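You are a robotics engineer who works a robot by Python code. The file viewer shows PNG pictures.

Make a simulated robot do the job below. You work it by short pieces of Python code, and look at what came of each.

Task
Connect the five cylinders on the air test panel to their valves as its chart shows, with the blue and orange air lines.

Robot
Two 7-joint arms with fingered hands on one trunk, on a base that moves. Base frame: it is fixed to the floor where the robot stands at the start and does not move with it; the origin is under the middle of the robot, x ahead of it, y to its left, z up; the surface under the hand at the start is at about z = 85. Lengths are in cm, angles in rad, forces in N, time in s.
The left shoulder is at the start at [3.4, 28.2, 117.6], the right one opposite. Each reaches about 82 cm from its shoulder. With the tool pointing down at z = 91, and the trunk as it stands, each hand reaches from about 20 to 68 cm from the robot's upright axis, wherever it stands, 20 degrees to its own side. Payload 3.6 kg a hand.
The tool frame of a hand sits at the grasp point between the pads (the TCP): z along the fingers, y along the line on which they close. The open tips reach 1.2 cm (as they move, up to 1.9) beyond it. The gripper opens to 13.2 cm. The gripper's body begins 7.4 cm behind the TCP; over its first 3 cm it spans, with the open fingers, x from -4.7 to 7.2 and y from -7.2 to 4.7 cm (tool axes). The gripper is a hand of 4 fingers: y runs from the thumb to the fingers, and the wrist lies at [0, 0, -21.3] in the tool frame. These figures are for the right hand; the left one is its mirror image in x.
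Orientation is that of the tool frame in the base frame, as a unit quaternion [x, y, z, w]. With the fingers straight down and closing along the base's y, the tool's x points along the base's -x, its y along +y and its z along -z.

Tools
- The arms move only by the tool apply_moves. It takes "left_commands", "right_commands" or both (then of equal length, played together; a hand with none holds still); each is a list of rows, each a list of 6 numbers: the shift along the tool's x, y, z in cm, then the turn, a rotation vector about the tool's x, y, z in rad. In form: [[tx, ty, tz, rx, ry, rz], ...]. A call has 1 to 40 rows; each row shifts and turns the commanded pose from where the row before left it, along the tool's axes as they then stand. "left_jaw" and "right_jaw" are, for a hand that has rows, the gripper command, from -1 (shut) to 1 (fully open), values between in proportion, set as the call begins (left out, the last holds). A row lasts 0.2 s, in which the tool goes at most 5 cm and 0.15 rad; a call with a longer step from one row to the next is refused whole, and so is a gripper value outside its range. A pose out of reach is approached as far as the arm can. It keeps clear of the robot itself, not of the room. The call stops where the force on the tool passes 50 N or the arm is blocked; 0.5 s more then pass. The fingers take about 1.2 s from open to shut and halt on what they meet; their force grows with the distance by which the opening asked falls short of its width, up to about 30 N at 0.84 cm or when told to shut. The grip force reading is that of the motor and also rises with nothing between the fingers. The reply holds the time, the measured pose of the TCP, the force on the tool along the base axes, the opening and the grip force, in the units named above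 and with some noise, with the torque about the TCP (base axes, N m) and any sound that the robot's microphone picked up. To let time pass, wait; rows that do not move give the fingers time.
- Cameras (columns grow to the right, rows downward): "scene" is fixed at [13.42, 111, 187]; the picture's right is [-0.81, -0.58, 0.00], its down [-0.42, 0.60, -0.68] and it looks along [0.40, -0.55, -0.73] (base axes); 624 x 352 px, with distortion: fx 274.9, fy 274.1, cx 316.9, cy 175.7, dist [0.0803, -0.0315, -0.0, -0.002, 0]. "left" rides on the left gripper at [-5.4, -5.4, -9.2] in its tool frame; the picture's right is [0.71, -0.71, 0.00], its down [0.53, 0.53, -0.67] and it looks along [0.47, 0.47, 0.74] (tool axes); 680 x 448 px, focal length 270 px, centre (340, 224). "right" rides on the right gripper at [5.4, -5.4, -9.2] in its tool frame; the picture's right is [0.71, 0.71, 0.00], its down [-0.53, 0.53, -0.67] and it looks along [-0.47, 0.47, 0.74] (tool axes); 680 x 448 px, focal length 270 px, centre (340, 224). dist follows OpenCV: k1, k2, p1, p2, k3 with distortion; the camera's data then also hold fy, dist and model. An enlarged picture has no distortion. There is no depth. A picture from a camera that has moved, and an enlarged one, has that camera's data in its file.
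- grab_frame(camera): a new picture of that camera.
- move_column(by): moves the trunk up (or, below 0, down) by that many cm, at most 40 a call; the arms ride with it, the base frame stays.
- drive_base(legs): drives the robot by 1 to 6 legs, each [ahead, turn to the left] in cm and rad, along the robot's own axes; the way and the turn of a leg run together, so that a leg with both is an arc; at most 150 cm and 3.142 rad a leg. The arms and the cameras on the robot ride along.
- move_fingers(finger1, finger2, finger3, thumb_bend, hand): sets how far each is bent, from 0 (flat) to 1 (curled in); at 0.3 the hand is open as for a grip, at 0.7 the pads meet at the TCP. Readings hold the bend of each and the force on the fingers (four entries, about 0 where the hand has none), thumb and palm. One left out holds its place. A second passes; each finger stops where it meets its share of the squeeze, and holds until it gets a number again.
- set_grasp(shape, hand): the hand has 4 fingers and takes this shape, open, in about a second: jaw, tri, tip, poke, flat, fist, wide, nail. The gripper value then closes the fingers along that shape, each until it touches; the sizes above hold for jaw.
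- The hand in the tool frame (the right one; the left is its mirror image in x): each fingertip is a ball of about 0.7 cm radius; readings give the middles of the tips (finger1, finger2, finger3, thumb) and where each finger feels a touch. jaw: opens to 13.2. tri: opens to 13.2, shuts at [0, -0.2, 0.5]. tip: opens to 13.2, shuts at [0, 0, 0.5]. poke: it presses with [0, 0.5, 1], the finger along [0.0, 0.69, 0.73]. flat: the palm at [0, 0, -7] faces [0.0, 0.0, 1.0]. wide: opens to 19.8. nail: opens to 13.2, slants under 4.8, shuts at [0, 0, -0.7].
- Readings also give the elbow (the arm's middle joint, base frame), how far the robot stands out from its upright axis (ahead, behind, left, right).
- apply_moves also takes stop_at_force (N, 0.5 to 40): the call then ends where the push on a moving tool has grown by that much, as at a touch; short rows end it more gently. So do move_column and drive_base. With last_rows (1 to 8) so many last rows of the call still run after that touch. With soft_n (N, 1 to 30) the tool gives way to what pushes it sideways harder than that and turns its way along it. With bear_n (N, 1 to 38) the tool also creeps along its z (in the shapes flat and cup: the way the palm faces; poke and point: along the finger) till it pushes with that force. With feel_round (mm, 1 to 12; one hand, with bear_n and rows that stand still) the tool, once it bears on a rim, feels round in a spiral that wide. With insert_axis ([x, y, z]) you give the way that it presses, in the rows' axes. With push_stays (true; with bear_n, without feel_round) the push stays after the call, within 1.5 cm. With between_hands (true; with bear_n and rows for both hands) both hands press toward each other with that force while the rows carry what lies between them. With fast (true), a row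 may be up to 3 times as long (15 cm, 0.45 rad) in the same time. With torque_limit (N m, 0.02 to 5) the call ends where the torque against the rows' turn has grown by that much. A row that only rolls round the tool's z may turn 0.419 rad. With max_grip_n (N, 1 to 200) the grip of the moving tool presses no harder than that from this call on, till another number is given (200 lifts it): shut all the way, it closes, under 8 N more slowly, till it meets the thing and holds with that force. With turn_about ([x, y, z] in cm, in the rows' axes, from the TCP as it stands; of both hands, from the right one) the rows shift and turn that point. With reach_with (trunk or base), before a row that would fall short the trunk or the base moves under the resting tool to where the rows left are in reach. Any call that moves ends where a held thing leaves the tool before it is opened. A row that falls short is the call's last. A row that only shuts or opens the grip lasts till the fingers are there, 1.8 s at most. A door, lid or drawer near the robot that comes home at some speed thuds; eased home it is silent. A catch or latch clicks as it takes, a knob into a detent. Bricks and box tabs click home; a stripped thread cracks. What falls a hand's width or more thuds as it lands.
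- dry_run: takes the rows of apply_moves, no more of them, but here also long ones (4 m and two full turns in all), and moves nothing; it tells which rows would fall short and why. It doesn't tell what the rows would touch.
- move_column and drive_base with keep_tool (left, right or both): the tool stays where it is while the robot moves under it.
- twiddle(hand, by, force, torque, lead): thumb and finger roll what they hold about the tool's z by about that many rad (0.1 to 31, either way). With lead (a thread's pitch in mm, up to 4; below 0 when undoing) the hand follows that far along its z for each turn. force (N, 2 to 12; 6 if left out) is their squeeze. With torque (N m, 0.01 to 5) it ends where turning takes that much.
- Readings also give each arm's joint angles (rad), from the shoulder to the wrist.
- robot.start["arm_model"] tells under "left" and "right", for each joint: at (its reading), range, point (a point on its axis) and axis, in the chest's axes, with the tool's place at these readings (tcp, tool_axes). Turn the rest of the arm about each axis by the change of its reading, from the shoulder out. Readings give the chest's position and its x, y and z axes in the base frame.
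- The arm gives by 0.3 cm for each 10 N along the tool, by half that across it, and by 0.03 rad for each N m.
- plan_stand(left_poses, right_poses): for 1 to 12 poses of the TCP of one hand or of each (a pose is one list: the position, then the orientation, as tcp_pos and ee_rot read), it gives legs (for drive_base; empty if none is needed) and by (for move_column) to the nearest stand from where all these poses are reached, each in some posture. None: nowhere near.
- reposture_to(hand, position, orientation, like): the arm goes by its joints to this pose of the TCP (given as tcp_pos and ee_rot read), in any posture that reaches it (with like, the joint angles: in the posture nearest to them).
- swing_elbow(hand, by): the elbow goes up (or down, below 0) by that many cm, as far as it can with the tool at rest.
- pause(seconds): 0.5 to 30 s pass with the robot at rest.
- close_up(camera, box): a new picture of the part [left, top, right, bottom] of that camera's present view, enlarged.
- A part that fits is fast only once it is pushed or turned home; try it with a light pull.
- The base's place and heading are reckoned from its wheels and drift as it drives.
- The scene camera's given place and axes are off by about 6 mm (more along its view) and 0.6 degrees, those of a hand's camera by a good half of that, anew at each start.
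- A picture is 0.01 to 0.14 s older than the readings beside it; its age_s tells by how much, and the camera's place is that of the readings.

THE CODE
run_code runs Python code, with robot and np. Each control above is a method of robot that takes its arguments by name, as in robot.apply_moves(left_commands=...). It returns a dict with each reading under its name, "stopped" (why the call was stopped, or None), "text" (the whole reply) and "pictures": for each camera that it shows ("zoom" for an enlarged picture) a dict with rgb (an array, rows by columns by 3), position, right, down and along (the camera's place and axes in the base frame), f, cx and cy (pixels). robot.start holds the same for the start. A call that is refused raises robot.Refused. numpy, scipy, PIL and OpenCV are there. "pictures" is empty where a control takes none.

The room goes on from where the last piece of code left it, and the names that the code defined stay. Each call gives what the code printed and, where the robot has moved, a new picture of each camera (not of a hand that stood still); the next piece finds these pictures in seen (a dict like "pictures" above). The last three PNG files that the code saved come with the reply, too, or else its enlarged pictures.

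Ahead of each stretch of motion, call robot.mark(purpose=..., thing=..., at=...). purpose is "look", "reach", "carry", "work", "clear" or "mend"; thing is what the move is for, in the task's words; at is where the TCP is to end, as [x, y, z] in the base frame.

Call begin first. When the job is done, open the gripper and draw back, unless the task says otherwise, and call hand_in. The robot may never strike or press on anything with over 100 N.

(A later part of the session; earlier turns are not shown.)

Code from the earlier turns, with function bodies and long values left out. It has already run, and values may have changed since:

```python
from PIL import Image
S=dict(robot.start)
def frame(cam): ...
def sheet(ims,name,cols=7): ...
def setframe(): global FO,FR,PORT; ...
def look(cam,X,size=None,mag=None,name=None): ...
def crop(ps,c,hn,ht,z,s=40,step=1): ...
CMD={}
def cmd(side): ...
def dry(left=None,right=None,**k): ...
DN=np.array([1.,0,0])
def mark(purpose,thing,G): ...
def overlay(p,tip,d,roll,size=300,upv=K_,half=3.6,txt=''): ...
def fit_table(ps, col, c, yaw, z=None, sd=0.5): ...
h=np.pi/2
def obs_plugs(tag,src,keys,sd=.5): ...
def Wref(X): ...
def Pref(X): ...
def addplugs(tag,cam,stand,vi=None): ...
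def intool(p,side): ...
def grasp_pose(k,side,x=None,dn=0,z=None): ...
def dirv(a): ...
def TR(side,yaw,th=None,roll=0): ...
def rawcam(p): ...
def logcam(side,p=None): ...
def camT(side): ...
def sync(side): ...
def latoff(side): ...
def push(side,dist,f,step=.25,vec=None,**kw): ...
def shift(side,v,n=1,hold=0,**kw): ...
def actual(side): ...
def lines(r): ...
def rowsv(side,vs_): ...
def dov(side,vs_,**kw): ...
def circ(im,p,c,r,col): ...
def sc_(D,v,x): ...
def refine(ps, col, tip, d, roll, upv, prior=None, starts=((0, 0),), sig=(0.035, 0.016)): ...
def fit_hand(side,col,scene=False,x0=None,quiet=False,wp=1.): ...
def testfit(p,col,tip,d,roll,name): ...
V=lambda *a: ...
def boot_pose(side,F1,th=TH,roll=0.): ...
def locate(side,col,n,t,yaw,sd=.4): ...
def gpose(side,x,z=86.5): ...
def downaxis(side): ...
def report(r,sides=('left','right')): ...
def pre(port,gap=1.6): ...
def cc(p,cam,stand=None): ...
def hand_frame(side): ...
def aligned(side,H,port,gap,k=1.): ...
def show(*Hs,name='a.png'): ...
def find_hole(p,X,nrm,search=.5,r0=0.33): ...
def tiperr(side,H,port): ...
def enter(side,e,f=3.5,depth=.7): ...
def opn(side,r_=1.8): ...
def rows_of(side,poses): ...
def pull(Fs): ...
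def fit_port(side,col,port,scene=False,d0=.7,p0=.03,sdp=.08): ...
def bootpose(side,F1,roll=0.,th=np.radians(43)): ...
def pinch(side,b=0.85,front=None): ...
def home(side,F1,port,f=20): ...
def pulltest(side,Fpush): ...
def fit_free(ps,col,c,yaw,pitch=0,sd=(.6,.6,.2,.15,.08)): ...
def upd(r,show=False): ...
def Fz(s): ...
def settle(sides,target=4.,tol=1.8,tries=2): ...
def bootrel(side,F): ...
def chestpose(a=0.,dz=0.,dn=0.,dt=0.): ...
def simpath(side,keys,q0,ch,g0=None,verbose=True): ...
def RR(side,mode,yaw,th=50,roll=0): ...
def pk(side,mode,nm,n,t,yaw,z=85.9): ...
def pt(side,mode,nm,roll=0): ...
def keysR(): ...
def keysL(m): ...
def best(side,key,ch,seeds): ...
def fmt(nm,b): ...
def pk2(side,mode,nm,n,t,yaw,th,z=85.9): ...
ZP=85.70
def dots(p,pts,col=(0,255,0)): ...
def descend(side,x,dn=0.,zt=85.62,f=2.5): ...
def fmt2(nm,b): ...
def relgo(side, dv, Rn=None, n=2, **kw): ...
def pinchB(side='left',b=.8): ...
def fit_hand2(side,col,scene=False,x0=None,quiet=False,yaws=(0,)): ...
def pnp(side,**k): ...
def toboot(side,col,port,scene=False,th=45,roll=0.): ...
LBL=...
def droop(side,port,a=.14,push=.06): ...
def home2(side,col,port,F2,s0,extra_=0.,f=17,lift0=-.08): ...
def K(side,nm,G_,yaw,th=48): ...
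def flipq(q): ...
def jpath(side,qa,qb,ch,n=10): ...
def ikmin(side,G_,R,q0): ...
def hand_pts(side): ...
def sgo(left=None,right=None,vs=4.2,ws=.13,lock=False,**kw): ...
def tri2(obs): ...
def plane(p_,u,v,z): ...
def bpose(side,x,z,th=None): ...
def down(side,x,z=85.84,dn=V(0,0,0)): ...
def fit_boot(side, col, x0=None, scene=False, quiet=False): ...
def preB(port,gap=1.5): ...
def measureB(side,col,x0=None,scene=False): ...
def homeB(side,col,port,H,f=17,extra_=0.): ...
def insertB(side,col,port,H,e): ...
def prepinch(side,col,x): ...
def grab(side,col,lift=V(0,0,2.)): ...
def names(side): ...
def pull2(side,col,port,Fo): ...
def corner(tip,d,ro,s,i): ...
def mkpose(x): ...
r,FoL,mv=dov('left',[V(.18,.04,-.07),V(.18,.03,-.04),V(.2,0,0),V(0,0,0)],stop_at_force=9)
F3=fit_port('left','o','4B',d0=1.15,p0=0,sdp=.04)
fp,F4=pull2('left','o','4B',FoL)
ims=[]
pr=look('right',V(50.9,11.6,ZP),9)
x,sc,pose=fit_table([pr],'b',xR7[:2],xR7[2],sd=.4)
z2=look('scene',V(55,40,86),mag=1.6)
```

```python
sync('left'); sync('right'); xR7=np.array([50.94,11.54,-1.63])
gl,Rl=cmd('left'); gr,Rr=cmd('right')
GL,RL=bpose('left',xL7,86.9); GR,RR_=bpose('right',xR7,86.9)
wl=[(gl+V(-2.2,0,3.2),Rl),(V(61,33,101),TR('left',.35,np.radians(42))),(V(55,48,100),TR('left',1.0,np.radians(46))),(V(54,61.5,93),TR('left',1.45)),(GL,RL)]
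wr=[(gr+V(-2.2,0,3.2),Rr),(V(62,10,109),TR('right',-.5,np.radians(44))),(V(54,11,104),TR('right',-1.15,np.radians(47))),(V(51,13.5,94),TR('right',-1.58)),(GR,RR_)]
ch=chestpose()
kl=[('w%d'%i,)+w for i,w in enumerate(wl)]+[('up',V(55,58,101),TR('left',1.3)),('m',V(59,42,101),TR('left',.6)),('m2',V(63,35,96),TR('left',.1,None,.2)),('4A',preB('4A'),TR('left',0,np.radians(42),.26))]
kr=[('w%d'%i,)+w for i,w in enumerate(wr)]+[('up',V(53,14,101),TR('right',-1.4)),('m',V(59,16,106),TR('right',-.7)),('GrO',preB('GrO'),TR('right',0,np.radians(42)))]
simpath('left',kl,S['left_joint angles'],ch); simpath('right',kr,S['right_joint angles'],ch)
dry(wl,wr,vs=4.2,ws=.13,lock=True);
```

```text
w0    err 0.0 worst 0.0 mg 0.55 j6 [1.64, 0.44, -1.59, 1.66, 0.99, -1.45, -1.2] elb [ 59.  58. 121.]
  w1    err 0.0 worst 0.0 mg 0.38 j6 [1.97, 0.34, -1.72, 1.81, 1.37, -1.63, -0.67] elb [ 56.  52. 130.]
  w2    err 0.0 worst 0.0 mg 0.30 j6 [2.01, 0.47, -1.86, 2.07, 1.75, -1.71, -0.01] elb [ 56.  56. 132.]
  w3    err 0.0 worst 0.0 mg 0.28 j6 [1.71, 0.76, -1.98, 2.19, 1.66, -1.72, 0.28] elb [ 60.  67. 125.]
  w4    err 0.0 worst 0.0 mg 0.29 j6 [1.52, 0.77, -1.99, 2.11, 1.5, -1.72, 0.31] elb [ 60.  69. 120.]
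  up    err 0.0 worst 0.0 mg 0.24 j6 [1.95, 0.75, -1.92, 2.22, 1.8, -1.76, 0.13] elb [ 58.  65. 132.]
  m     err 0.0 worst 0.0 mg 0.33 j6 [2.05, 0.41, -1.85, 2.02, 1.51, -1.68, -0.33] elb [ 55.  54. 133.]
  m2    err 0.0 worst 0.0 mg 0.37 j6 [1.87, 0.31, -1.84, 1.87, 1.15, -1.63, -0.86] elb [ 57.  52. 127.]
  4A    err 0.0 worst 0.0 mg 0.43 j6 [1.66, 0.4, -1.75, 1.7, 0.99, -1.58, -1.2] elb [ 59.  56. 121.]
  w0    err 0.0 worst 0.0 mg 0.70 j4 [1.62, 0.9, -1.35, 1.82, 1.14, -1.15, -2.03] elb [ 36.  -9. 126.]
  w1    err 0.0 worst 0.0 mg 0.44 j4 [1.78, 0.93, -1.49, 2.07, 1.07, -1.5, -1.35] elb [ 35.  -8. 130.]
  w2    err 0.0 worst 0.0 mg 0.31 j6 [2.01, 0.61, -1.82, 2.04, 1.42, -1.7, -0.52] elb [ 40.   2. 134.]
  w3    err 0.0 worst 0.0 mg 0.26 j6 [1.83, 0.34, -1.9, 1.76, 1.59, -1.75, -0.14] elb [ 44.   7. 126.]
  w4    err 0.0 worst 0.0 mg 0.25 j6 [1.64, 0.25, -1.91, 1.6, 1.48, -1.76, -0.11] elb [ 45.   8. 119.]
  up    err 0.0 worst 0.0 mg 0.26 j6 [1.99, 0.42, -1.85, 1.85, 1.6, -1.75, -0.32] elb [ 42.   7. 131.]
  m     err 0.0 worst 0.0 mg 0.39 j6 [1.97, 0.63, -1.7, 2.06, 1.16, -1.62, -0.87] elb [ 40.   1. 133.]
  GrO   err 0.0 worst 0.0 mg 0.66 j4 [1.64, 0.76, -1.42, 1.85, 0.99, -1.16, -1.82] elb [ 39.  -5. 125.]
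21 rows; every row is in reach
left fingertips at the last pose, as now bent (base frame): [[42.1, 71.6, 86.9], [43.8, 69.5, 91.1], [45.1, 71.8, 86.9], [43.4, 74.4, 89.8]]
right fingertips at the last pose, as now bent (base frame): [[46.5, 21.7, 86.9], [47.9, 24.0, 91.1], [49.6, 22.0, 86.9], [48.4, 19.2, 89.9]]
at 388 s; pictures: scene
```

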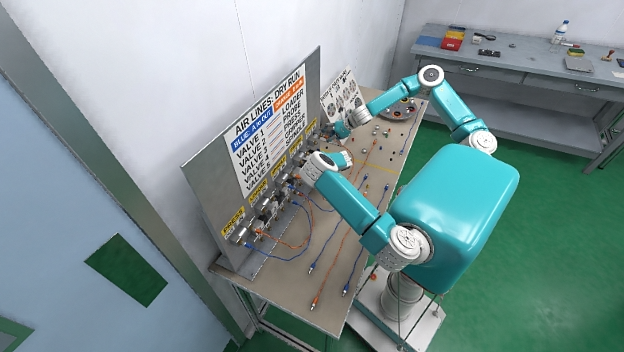

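```python
mark('reach','blue air line for valve 4, both plugs',GL-V(0,0,1.0))
r=sgo(wl,wr,vs=4.0,ws=.13,lock=True)
if r:
    report(r)
    xL,sc,i1=locate('left','b',*xL7,sd=.3); xR,sc,i2=locate('right','b',*xR7,sd=.3); sheet([i1,i2],'a.png')
    z=look('scene',V(64,25,94),mag=3.2); Image.fromarray(z['rgb']).resize((1248,704)).save('c.png')
```

```text
>> left joints allow a turn about the tool's z of: [3.316, -2.618] | right joints allow a turn about the tool's z of: [3.142, -2.793]
left G [54.19 63.73 87.01] err [ 0.12 -0.15  0.11] rot [0.003, -0.002, 0.002] F [ 0.82  0.08 -0.3 ] q [1.735, 0.641, -2.243, 2.096, 1.627, -1.461, 0.307] ff [0.0, 0.1, 0.0, 0.0, 0.0, 0.1] bend [0.65, 1.0, 0.65, 0.5]
right G [50.97 13.98 86.84] err [-0.11  0.11 -0.06] rot [0.001, -0.002, 0.003] F [-0.46 -0.34 -0.9 ] q [1.74, 0.204, -2.023, 1.602, 1.583, -1.641, -0.106] ff [0.0, 0.0, 0.0, 0.0, 0.0, 0.0] bend [0.65, 1.0, 0.65, 0.5]
left [54.3  63.79 86.96] F [ 0.82  0.08 -0.3 ] [0.0, 0.1, 0.0, 0.0, 0.0, 0.1] [[-1.46, -0.03, 0.43], [-0.02, -1.59, -3.92], [1.55, 0.02, 0.48], [-0.03, -4.05, 0.59]] None
right [51.19 13.87 86.9 ] F [-0.46 -0.34 -0.9 ] [0.0, 0.0, 0.0, 0.0, 0.0, 0.0] [[1.65, 0.02, 0.51], [-0.03, -1.69, -3.84], [-1.49, 0.01, 0.55], [-0.01, -3.95, 0.46]] None
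left plug [54.43 66.32  1.51] sc 0.99
right plug [51.1  11.65 -1.63] sc 1.02
at 393 s; pictures: scene, right, left, a.png, c.png
```

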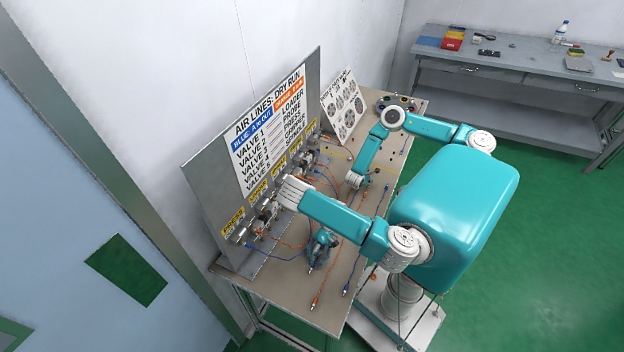

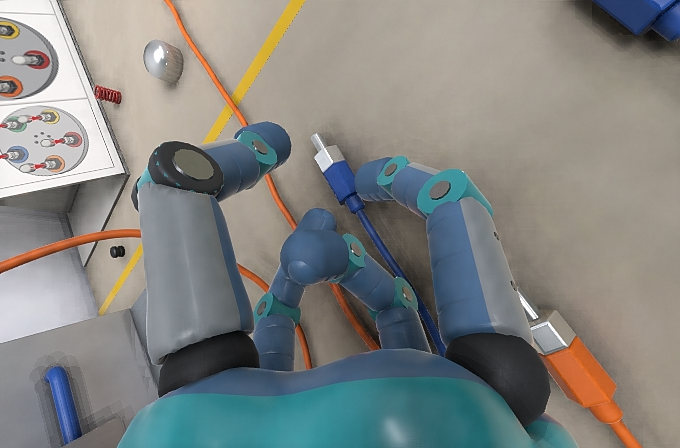

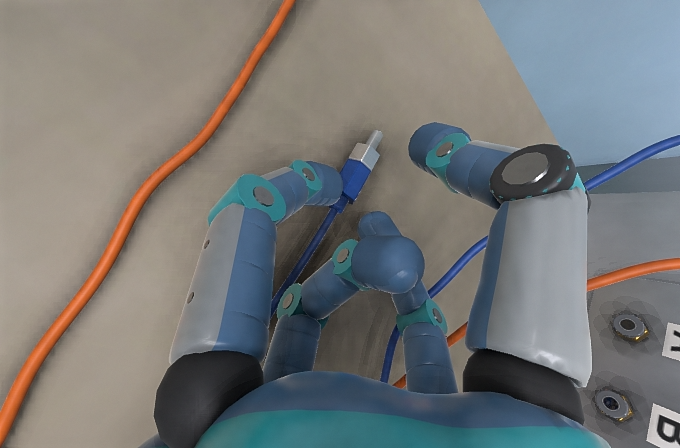

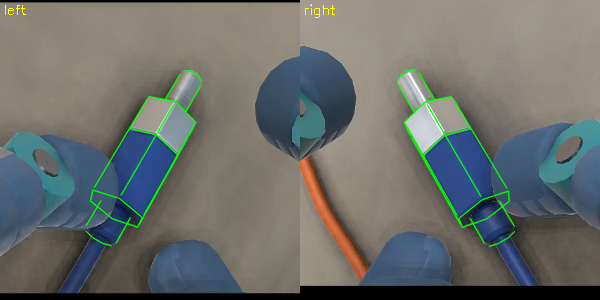

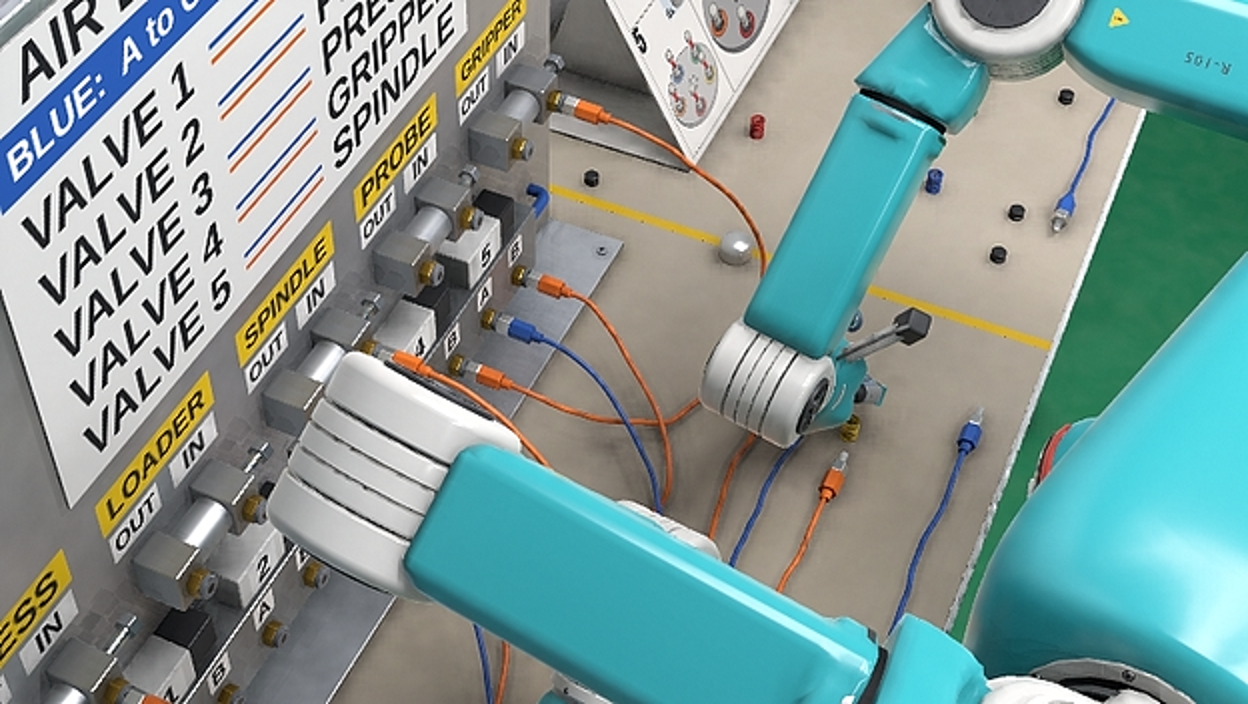

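```python
def dov2(vl,vr,**kw):
    g0={s:actual(s)[0] for s in('left','right')}
    r=upd(robot.apply_moves(left_commands=rowsv('left',vl),right_commands=rowsv('right',vr),**kw))
    for s,v in(('left',vl),('right',vr)):
        if r['stopped']: sync(s)
        else: P,Rw=CMD[s]; CMD[s]=(P+FR@np.sum(v,0),Rw)
        print(s,'moved',actual(s)[0]-g0[s],'F',FR.T@np.array(r.get(s+'_mean force') or r[s+'_contact_force']),'ff',r[s+'_finger forces'])
    print(lines(r)[:200]); return r
def dvec(side,x,z):
    g=actual(side)[0]; e=bpose(side,x,z)[0]-g; e[2]=z-.5*(g[2]+cmd(side)[0][2])
    return [V(e[0],e[1],e[2]*.45),V(0,0,e[2]*.35),V(0,0,e[2]*.2),V(0,0,0),V(0,0,0)]
r=dov2(dvec('left',xL,85.92),dvec('right',xR,85.9))
xL,i1=prepinch('left','b',xL); xR,i2=prepinch('right','b',xR); sheet([i1,i2],'a.png')
```

```text
left moved [-0.01  0.1  -0.92] F [0.12 0.3  0.27] ff [0.1, 0.0, 0.0, 0.1, 0.0, 0.0]
right moved [-0.02  0.19 -0.96] F [ 0.41 -0.07  0.47] ff [0.0, 0.1, 0.0, 0.0, 0.1, 0.0]

left plug [54.49 66.26  1.51] sc 0.88 boot-G: fwd 0.06 left -0.06 z 86.05 [0.1, 0.0, 0.0, 0.1, 0.0, 0.0]
right plug [51.05 11.76 -1.63] sc 1.08 boot-G: fwd -0.03 left 0.01 z 85.93 [0.0, 0.1, 0.0, 0.0, 0.1, 0.0]
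at 394 s; pictures: scene, right, left, a.png
```

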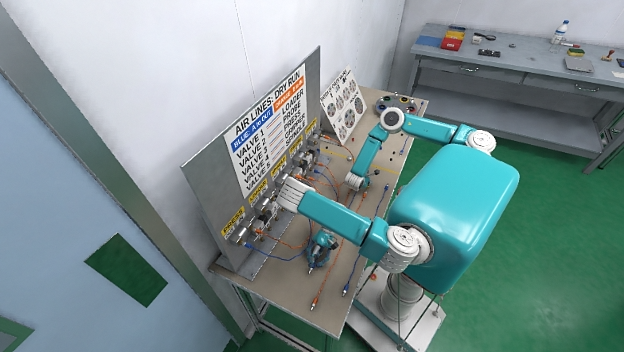

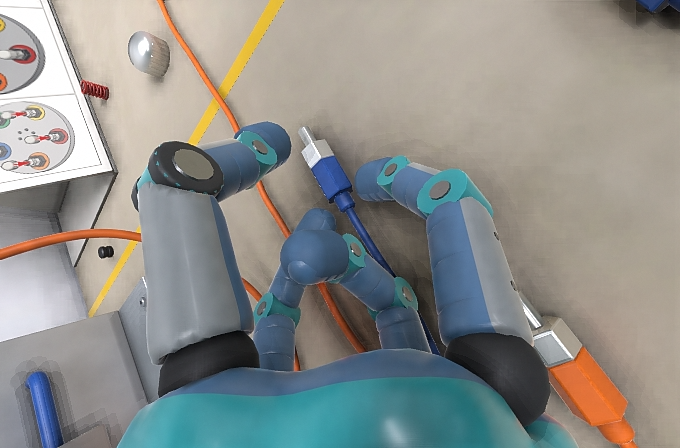

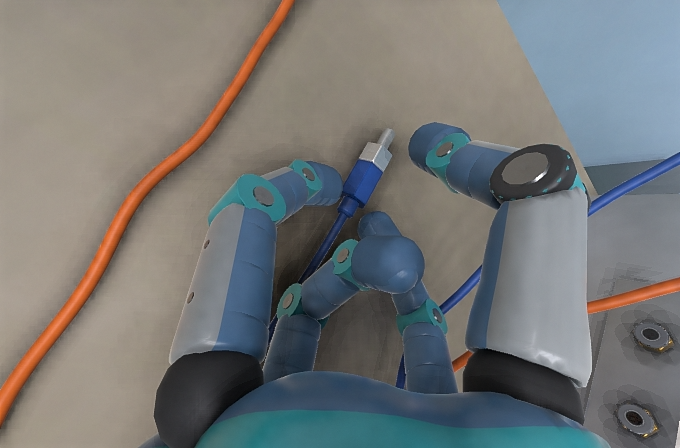

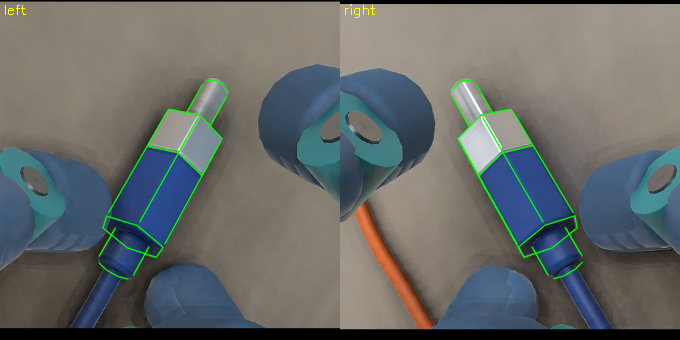

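```python
mark('carry','blue air line for valve 4, left plug',cmd('left')[0]+V(0,-.6,2))
HL=grab('left','b',V(0,-.6,2.)); print(HL['ok'])
mark('carry','blue air line for valve 4, right plug',cmd('right')[0]+V(0,.6,2))
HR=grab('right','b',V(0,.6,2.)); print(HR['ok']); show(HL,HR)
```

```text
left pinch tips [[-0.82, 0.05, 0.51], [0.83, 0.01, 0.48]] ff [7.7, 0.0, 7.3, 0.1, 0.1, 0.0] touch [[-0.58, -0.16, 1.03], [0.55, -0.25, 1.0]] F [ 0.67 -0.91  2.  ] 
left boot grip [-0.223, -0.025, 0.005, -0.04, 0.005, -0.062] lat exp 0.00 sc 0.88 tip(f,l,u) [ 4.38 -0.04 -0.  ] tip [54.37 68.46 85.89] d [0.06 1.   0.01]
left moved [ 0.14 -0.5   1.95] F [-1.06  0.36 -0.7 ] ff [6.9, 0.0, 6.8, 0.0, 0.0, 0.0] | 
left pinch tips [[-0.9, -0.04, 0.52], [0.86, 0.0, 0.46]] ff [7.3, 0.0, 7.2, 0.0, 0.1, 0.1] touch [[-0.63, -0.08, 0.97], [0.62, -0.24, 1.04]] F [-0.38 -1.16  0.1 ] 
left boot grip [0.047, -0.279, 0.047, -0.019, 0.0, -0.014] lat exp 0.01 sc 0.81 tip(f,l,u) [ 4.64 -0.01 -0.06] tip [54.57 68.02 87.86] d [0.06 1.   0.05]
True
right pinch tips [[0.86, 0.05, 0.47], [-0.62, 0.06, 0.49]] ff [5.5, 0.1, 6.4, 0.1, 0.0, 0.0] touch [[0.49, -0.06, 0.87], [-0.29, -0.03, 0.73]] F [1.29 0.51 2.1 ] 
right boot grip [0.052, -0.222, 0.048, -0.038, 0.012, -0.018] lat exp -0.11 sc 0.91 tip(f,l,u) [ 4.65  0.04 -0.  ] tip [50.9   9.34 85.9 ] d [-0.05 -1.    0.05]
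right moved [0.02 0.08 0.67] F [-0.21 -0.07  0.2 ] ff [0.0, 0.0, 0.0, 0.0, 0.1, 0.1] | stopped in row 4 (right hand): the held thing left the tool; the commanded pose is now the measured one
CHECK GRIP
False
at 399 s; pictures: scene, right, left, a.png
```

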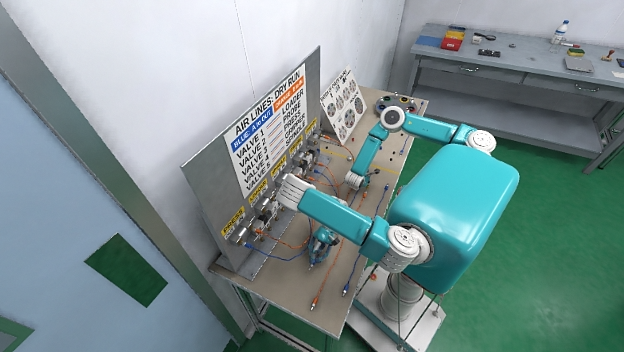

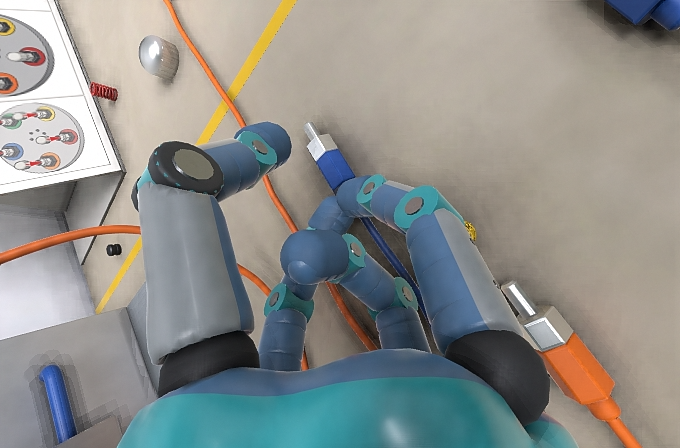

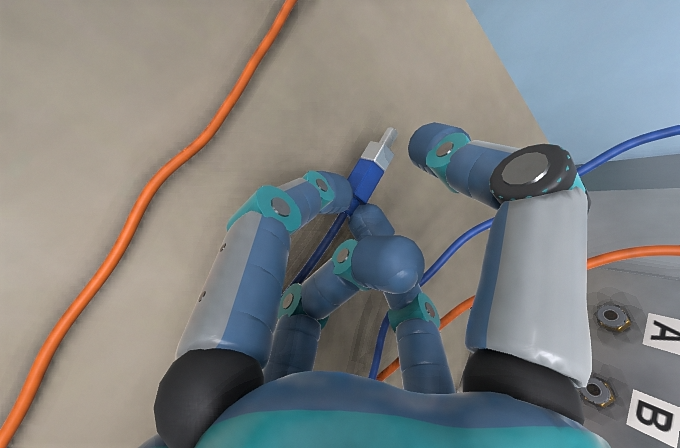

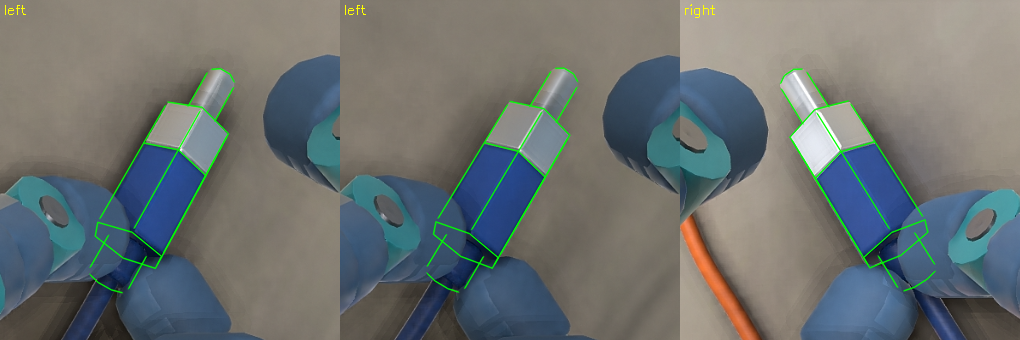

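```python
mark('mend','blue air line for valve 4, right plug',cmd('right')[0]-V(0,0,.7))
opn('right',1.45); sync('right')
xR,sc,i2=locate('right','b',*xR,sd=.3); Image.fromarray(i2).save('b.png'); print(actual('right')[0],bpose('right',xR,85.9)[0])
```

```text
right plug [51.05 11.32 -1.61] sc 1.02
[51.22 14.21 86.68] [51.15 13.65 85.9 ]
at 400 s; pictures: scene, b.png
```

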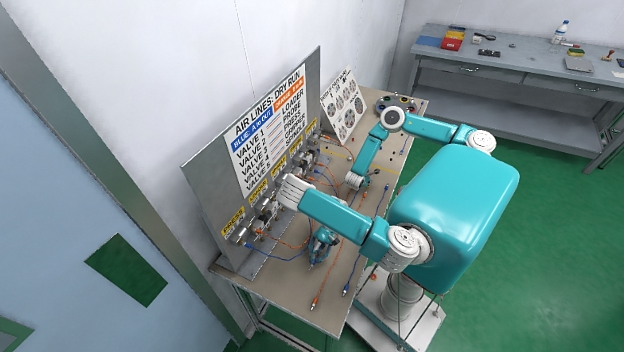

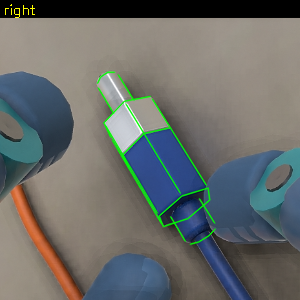

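```python
v=dvec('right',xR,85.87); v[0]=v[0]+.18*dirv(xR[2])
r,F,mv=dov('right',v)
xR,i2=prepinch('right','b',xR); Image.fromarray(i2).save('b.png')
```

```text
right moved [-0.15 -0.73 -0.81] F [ 0.1  -0.28  0.67] ff [0.1, 0.0, 0.1, 0.0, 0.0, 0.1] | 
right plug [51.   11.38 -1.61] sc 1.08 boot-G: fwd -0.23 left 0.01 z 85.88 [0.1, 0.0, 0.1, 0.0, 0.0, 0.1]
at 401 s; pictures: scene, right, b.png
```

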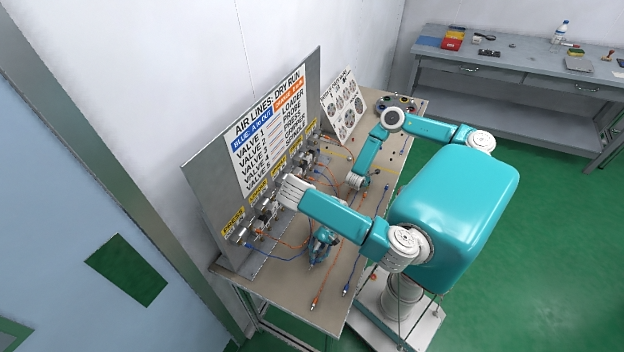

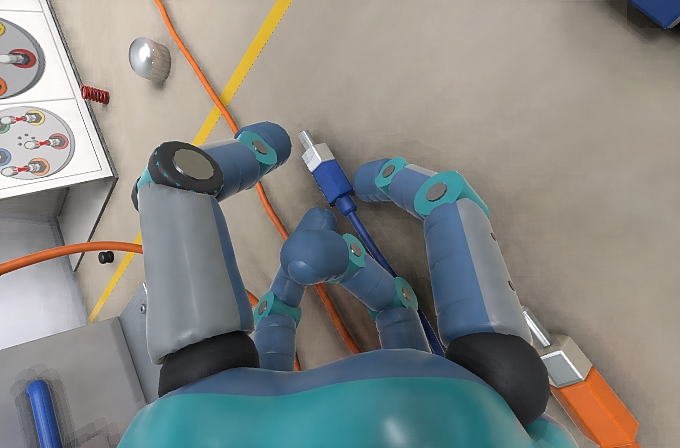

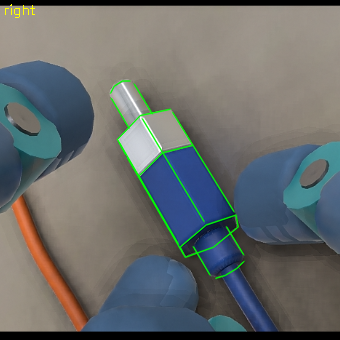

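```python
mark('carry','blue air line for valve 4, right plug',cmd('right')[0]+V(0,.4,2))
HR=grab('right','b',V(0,.4,2.)); print(HR['ok']); show(HR)
```

```text
right pinch tips [[0.79, 0.11, 0.62], [-0.78, -0.02, 0.63]] ff [7.5, 0.0, 7.3, 0.0, 0.0, 0.1] touch [[0.51, -0.12, 0.98], [-0.52, -0.09, 1.01]] F [0.24 1.58 2.  ] 
right boot grip [-0.131, -0.144, 0.012, -0.023, -0.002, 0.056] lat exp 0.00 sc 0.90 tip(f,l,u) [ 4.47  0.05 -0.09] tip [50.95  9.01 85.78] d [-0.06 -1.    0.01]
right moved [-0.17  0.27  1.63] F [ 0.2   0.68 -0.4 ] ff [6.2, 0.1, 6.1, 0.0, 0.1, 0.1] | 
right pinch tips [[0.79, 0.11, 0.62], [-0.78, -0.02, 0.63]] ff [6.5, 0.0, 6.6, 0.0, 0.0, 0.1] touch [[0.58, -0.11, 1.02], [-0.66, -0.07, 0.93]] F [0.02 0.81 0.1 ] 
right boot grip [0.033, -0.44, 0.075, -0.016, -0.012, 0.038] lat exp 0.02 sc 0.80 tip(f,l,u) [ 4.62 -0.02 -0.1 ] tip [50.81  9.23 87.55] d [-0.07 -0.99  0.07]
True
at 404 s; pictures: scene, right, a.png
```

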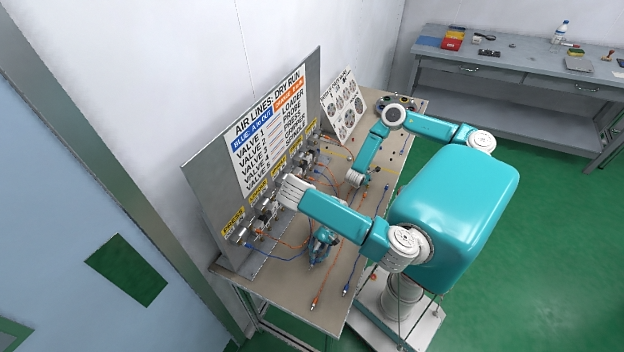

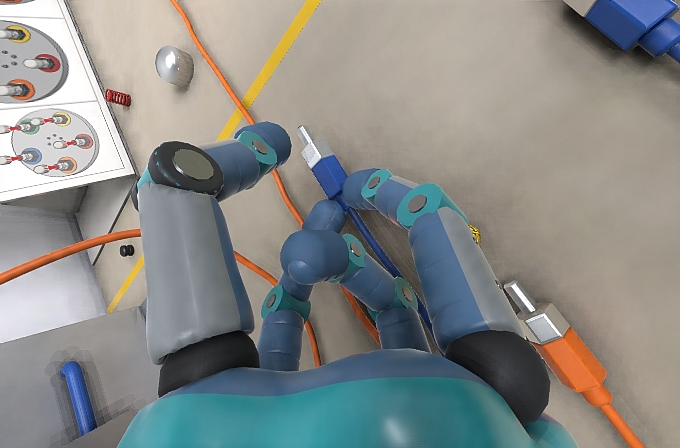

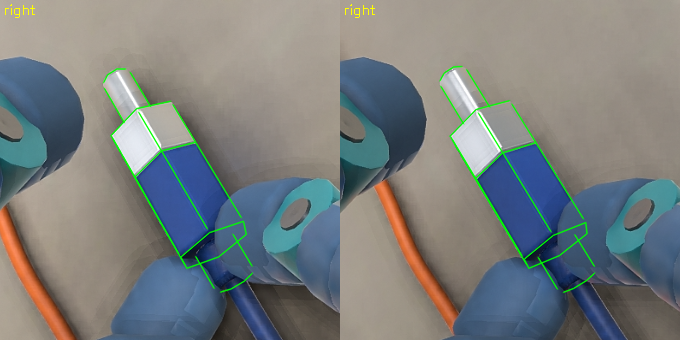

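```python
rd=np.radians
wl=[(V(54.4,62.8,95),TR('left',1.45)),(V(55.5,60,102),TR('left',1.15)),(V(56.5,52,105),TR('left',.65,rd(46))),(V(57.5,38.5,104),TR('left',.2,rd(44),.12)),(V(62.5,33.5,96.5),TR('left',.03,rd(42),.24)),(preB('4A'),TR('left',0,rd(42),.26))]
wr=[(V(51.3,14.6,95),TR('right',-1.55)),(V(52.5,14.5,102.5),TR('right',-1.2)),(V(56,14.5,107),TR('right',-.7,rd(46))),(V(61,15.5,109),TR('right',-.25,rd(44))),(V(65.5,17.5,107),TR('right',-.05,rd(42))),(preB('GrO'),TR('right',0,rd(41)))]
mark('carry','blue air line to valve 4 A and GRIPPER OUT',preB('4A'))
r=sgo(wl,wr,vs=3.2,ws=.11,lock=True)
if r:
    report(r)
    HL=measureB('left','b',HL['x']); HR=measureB('right','b',HR['x']); show(HL,HR)
    z=look('scene',V(62,25,92),mag=3); Image.fromarray(z['rgb']).save('c.png')
```

```text
>> left joints allow a turn about the tool's z of: [1.92, -4.712] | right joints allow a turn about the tool's z of: [5.934, -1.92]
left G [68.33 35.13 91.98] err [-0.17 -0.02 -0.24] rot [-0.0, 0.003, -0.001] F [-0.31 -0.05 -0.9 ] q [1.902, 0.304, -2.035, 1.696, 1.203, -1.318, -1.061] ff [6.8, 0.0, 6.7, 0.0, 0.0, 0.1] bend [0.69, 1.0, 0.69, 0.5]
right G [ 68.33  18.97 104.79] err [-0.16 -0.05  0.05] rot [-0.003, -0.0, 0.002] F [ 0.02 -0.51  0.  ] q [1.972, 0.744, -1.831, 1.841, 1.138, -0.873, -1.651] ff [5.8, 0.0, 5.9, 0.0, 0.0, 0.0] bend [0.69, 1.0, 0.69, 0.5]
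left [68.24 35.21 92.06] F [-0.31 -0.05 -0.9 ] [6.8, 0.0, 6.7, 0.0, 0.0, 0.1] [[-0.9, -0.04, 0.52], [-0.02, -1.59, -3.92], [0.86, 0.0, 0.46], [-0.03, -3.99, 0.51]] [[-0.6, -0.2, 0.99], None, [0.62, -0.18, 1.05], None]
right [ 68.61  18.84 104.81] F [ 0.02 -0.51  0.  ] [5.8, 0.0, 5.9, 0.0, 0.0, 0.0] [[0.79, 0.11, 0.62], [-0.03, -1.69, -3.84], [-0.78, -0.02, 0.63], [-0.01, -3.95, 0.46]] [[0.58, -0.06, 1.21], None, [-0.62, -0.11, 1.08], None]
left pnp [('4A', 0.87)] off [-0.07 -0.07 -0.03] cost 0.6
left boot grip [0.066, -0.307, 0.087, -0.019, 0.005, -0.022] lat exp 0.01 sc 0.71 tip(f,l,u) [4.65 0.   0.09] tip [72.79 35.24 91.63] d [ 1.    0.01 -0.02]
right pnp [('GrO', 0.88)] off [-0.11  0.15 -0.01] cost 1.5
right boot grip [0.057, -0.505, 0.198, -0.027, -0.014, 0.027] lat exp 0.01 sc 0.89 tip(f,l,u) [ 4.57 -0.04  0.4 ] tip [ 73.07  18.97 104.63] d [ 1.   -0.01  0.08]
at 410 s; pictures: scene, right, left, a.png, c.png
```

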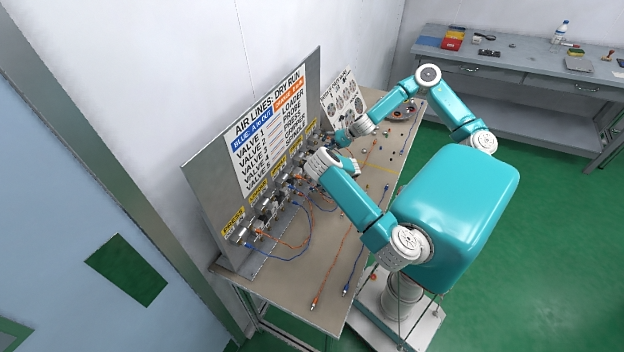

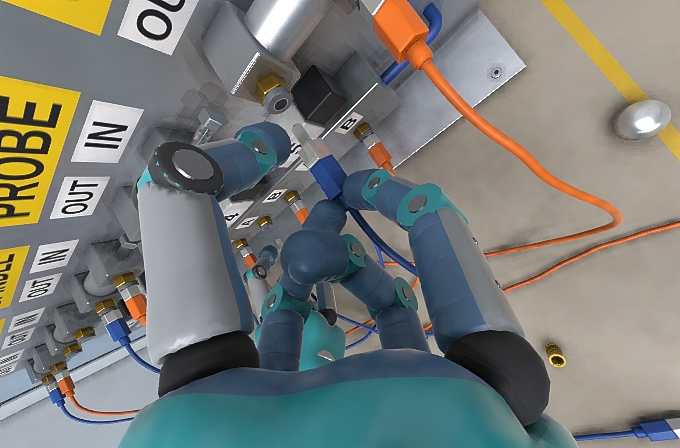

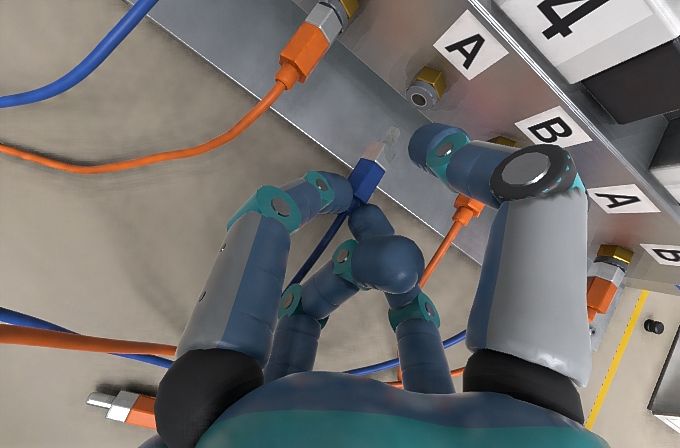

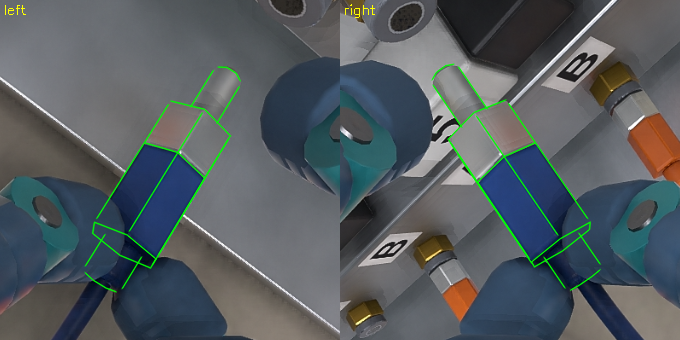

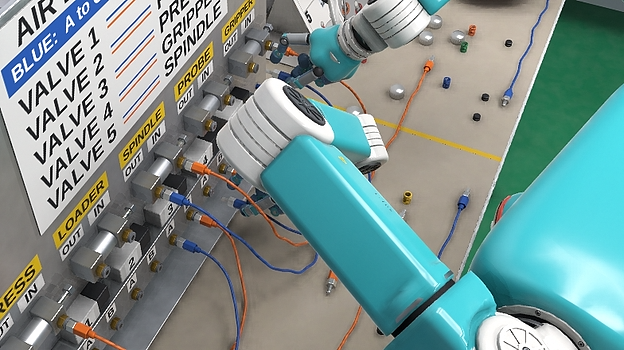

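```python
aL=aligned('left',HL,'4A',.4,k=1.); aR=aligned('right',HR,'GrO',.4,k=.8)
mark('carry','blue air line plugs to valve 4 A and GRIPPER OUT',aR[0])
r=sgo([aL],[aR],vs=1.2,ws=.05)
HL=measureB('left','b',HL['x']); HR=measureB('right','b',HR['x']); HRs=measureB('right','b',HR['x'],scene=True); show(HL,HR,HRs)
eL=tiperr('left',HL,'4A'); eR=tiperr('right',HR,'GrO'); eRs=tiperr('right',HRs,'GrO'); print(eL,eR,eRs)
```

```text
>> left joints allow a turn about the tool's z of: [1.92, -5.411] | right joints allow a turn about the tool's z of: [5.934, -1.222]
left G [69.64 35.03 92.38] err [ 0.1  -0.12 -0.03] rot [0.004, 0.001, -0.001] F [-0.58 -0.52  0.7 ] q [1.922, 0.305, -2.061, 1.676, 1.201, -1.288, -1.08] ff [6.9, 0.0, 6.8, 0.0, 0.0, 0.0] bend [0.69, 1.0, 0.69, 0.5]
right G [ 69.57  19.01 105.2 ] err [-0.06  0.15  0.16] rot [0.003, 0.005, -0.002] F [-0.63  0.5  -0.3 ] q [1.981, 0.719, -1.817, 1.735, 1.314, -0.86, -1.822] ff [5.8, 0.0, 5.8, 0.0, 0.0, 0.0] bend [0.69, 1.0, 0.69, 0.5]
left pnp [('4A', 0.82)] off [-0.04 -0.01 -0.02] cost 0.1
left boot grip [0.073, -0.319, 0.092, -0.021, 0.006, -0.027] lat exp 0.02 sc 0.83 tip(f,l,u) [4.65 0.   0.11] tip [74.08 35.13 92.09] d [ 1. -0.  0.]
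right pnp [('GrO', 0.86)] off [-0.09 -0.06 -0.07] cost 0.8
right boot grip [0.04, -0.47, 0.187, -0.046, -0.002, -0.002] lat exp -0.01 sc 0.95 tip(f,l,u) [ 4.56 -0.01  0.38] tip [ 74.09  19.07 104.77] d [ 1.    0.01 -0.  ]
right pnp [('GrO', 0.86)] off [-0.09 -0.06 -0.07] cost 0.8
right boot grip [0.009, -0.399, 0.174, -0.047, 0.004, -0.036] lat exp -0.01 sc 1.43 tip(f,l,u) [ 4.54 -0.02  0.4 ] tip [ 74.07  19.06 104.79] d [ 1.    0.01 -0.02]
[ 0.42  0.01 -0.02] [ 0.4  -0.04 -0.18] [ 0.42 -0.04 -0.2 ]
at 411 s; pictures: scene, right, left, a.png
```

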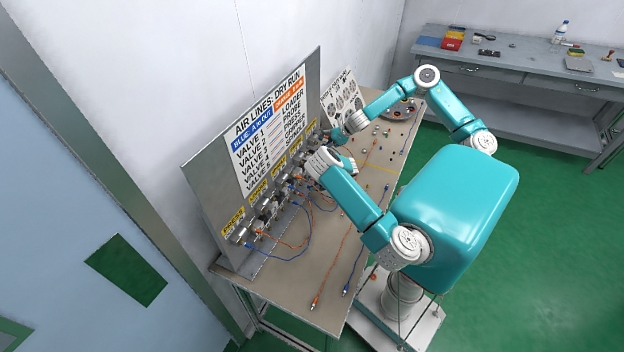

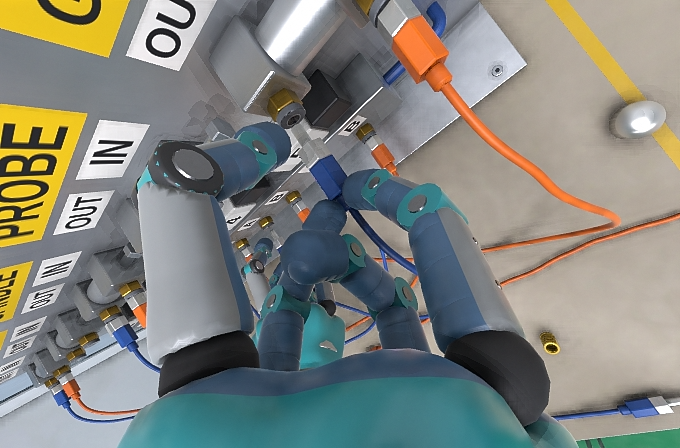

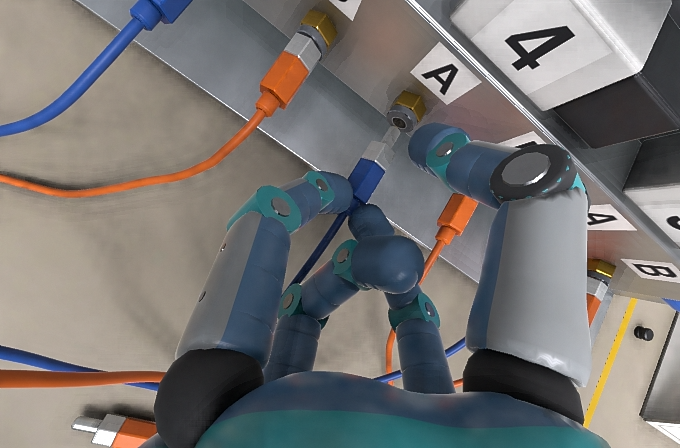

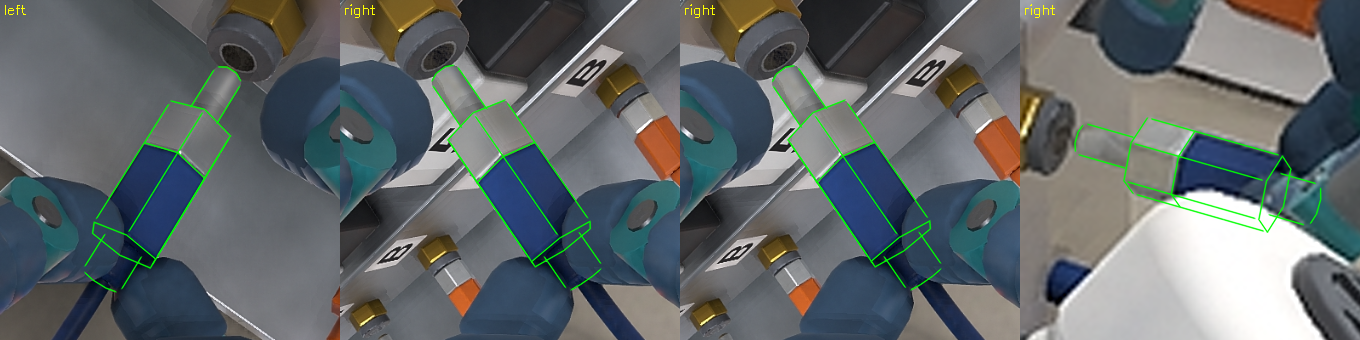

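```python
H2R=insertB('right','b','GrO',HR,V(.41,-.04,-.19)); ims=[H2R]
if H2R['dep']>.2:
    r,FoR,F3=homeB('right','b','GrO',H2R,f=19); ims.append(F3)
show(*ims)
```

```text
right moved [ 0.8  -0.09 -0.32] F [-1.62  0.65 -0.6 ] ff [5.7, 0.1, 6.0, 0.1, 0.1, 0.0] | stopped in row 6 (right hand): the force on the tool changed by as much as was asked; the commanded pose now lies on the row's line, as far along as t
  depth by travel 0.39 [[0.65, -0.16, 1.22], [-0.6, -0.17, 1.17]]
right pnp: no holes
right boot grip [0.042, -0.493, 0.215, -0.042, -0.005, -0.003] lat exp -0.02 sc 0.86 tip(f,l,u) [ 4.54 -0.03  0.49] tip [ 74.97  19.02 104.64] d [1.   0.01 0.03]
tip rel. port [ 0.48 -0.    0.05]
right moved [1.08 0.05 0.17] F [-9.62 -0.76  0.  ] ff [10.6, 0.0, 10.1, 0.1, 0.1, 0.0] | heard: snap
   [[0.61, -0.14, 1.07], [-0.61, -0.08, 0.95]] [[0.79, 0.11, 0.62], [-0.78, -0.02, 0.63]]
right pnp: no holes
GrO depth 1.31 pitch 0.002 yaw -0.021 roll -0.15 off [-0.06  0.  ] sc 0.77 boot [-3.19  0.03 -0.01]
at 415 s; pictures: scene, right, a.png
```

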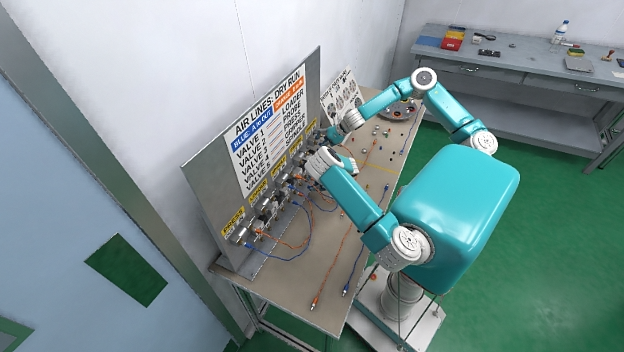

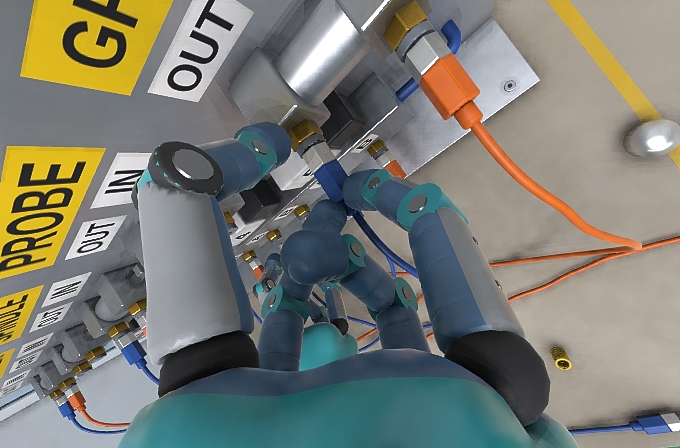

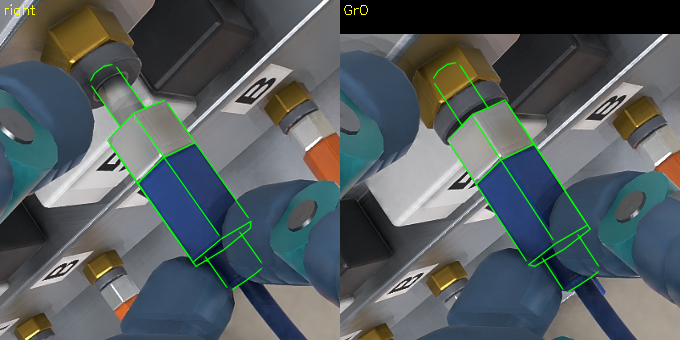

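```python
def pull2(side,col,port,Fo):
    mark('work','%s air line plug in %s (light pull)'%({'o':'orange','b':'blue'}[col],LBL[port]),cmd(side)[0]-DN)
    back=.04*max(0,-Fo[0])+.62
    r,F,mv=dov(side,[V(-back/3,0,-.04)]*3+[V(0,0,0)]*2); pnp(side); F4=fit_port(side,col,port,d0=1.15,p0=0.0,sdp=.04); return F[0],F4
fp,F4=pull2('right','b','GrO',FoR); print(fp); ims=[F4]
if F4['depth']>1.1:
    H2L=insertB('left','b','4A',HL,eL); ims.append(H2L)
    if H2L['dep']>.2:
        r,FoL,F3=homeB('left','b','4A',H2L,f=20,extra_=.1); ims.append(F3)
show(*ims)
```

```text
right moved [-0.5  -0.11 -0.13] F [0.02 0.98 1.64] ff [5.6, 0.0, 0.0, 0.1, 0.0, 0.0] | stopped in row 5 (right hand): the held thing left the tool; the commanded pose is now the measured one
right pnp: no holes
GrO depth 1.37 pitch 0.150 yaw -0.024 roll 0.89 off [-0.12  0.14] sc 0.89 boot [-3.07 -0.01 -0.54]
0.017873257048501637
left moved [ 0.86 -0.15 -0.01] F [-0.88  1.55 -0.4 ] ff [7.5, 0.0, 6.5, 0.1, 0.0, 0.1] | stopped in row 5 (left hand): the force on the tool changed by as much as was asked; the commanded pose now lies on the row's line, as far along as th
  depth by travel 0.44 [[-0.72, -0.21, 1.07], [0.6, -0.25, 1.01]]
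left pnp: no holes
left boot grip [0.05, -0.334, 0.139, -0.012, 0.022, -0.001] lat exp 0.04 sc 0.80 tip(f,l,u) [4.61 0.1  0.3 ] tip [75.02 35.05 92.23] d [1.   0.   0.05]
tip rel. port [ 0.52 -0.09  0.16]
left moved [ 0.95 -0.01  0.21] F [-10.67  -0.29   0.3 ] ff [11.4, 0.0, 11.9, 0.0, 0.0, 0.1] | heard: snap
   [[-0.7, -0.13, 1.0], [0.61, -0.19, 0.97]] [[-0.9, -0.04, 0.52], [0.83, 0.0, 0.4]]
left pnp: no holes
4A depth 1.39 pitch 0.021 yaw 0.036 roll 0.24 off [0.01 0.04] sc 0.74 boot [-3.1  -0.15 -0.06]
at 420 s; pictures: scene, right, left, a.png
```

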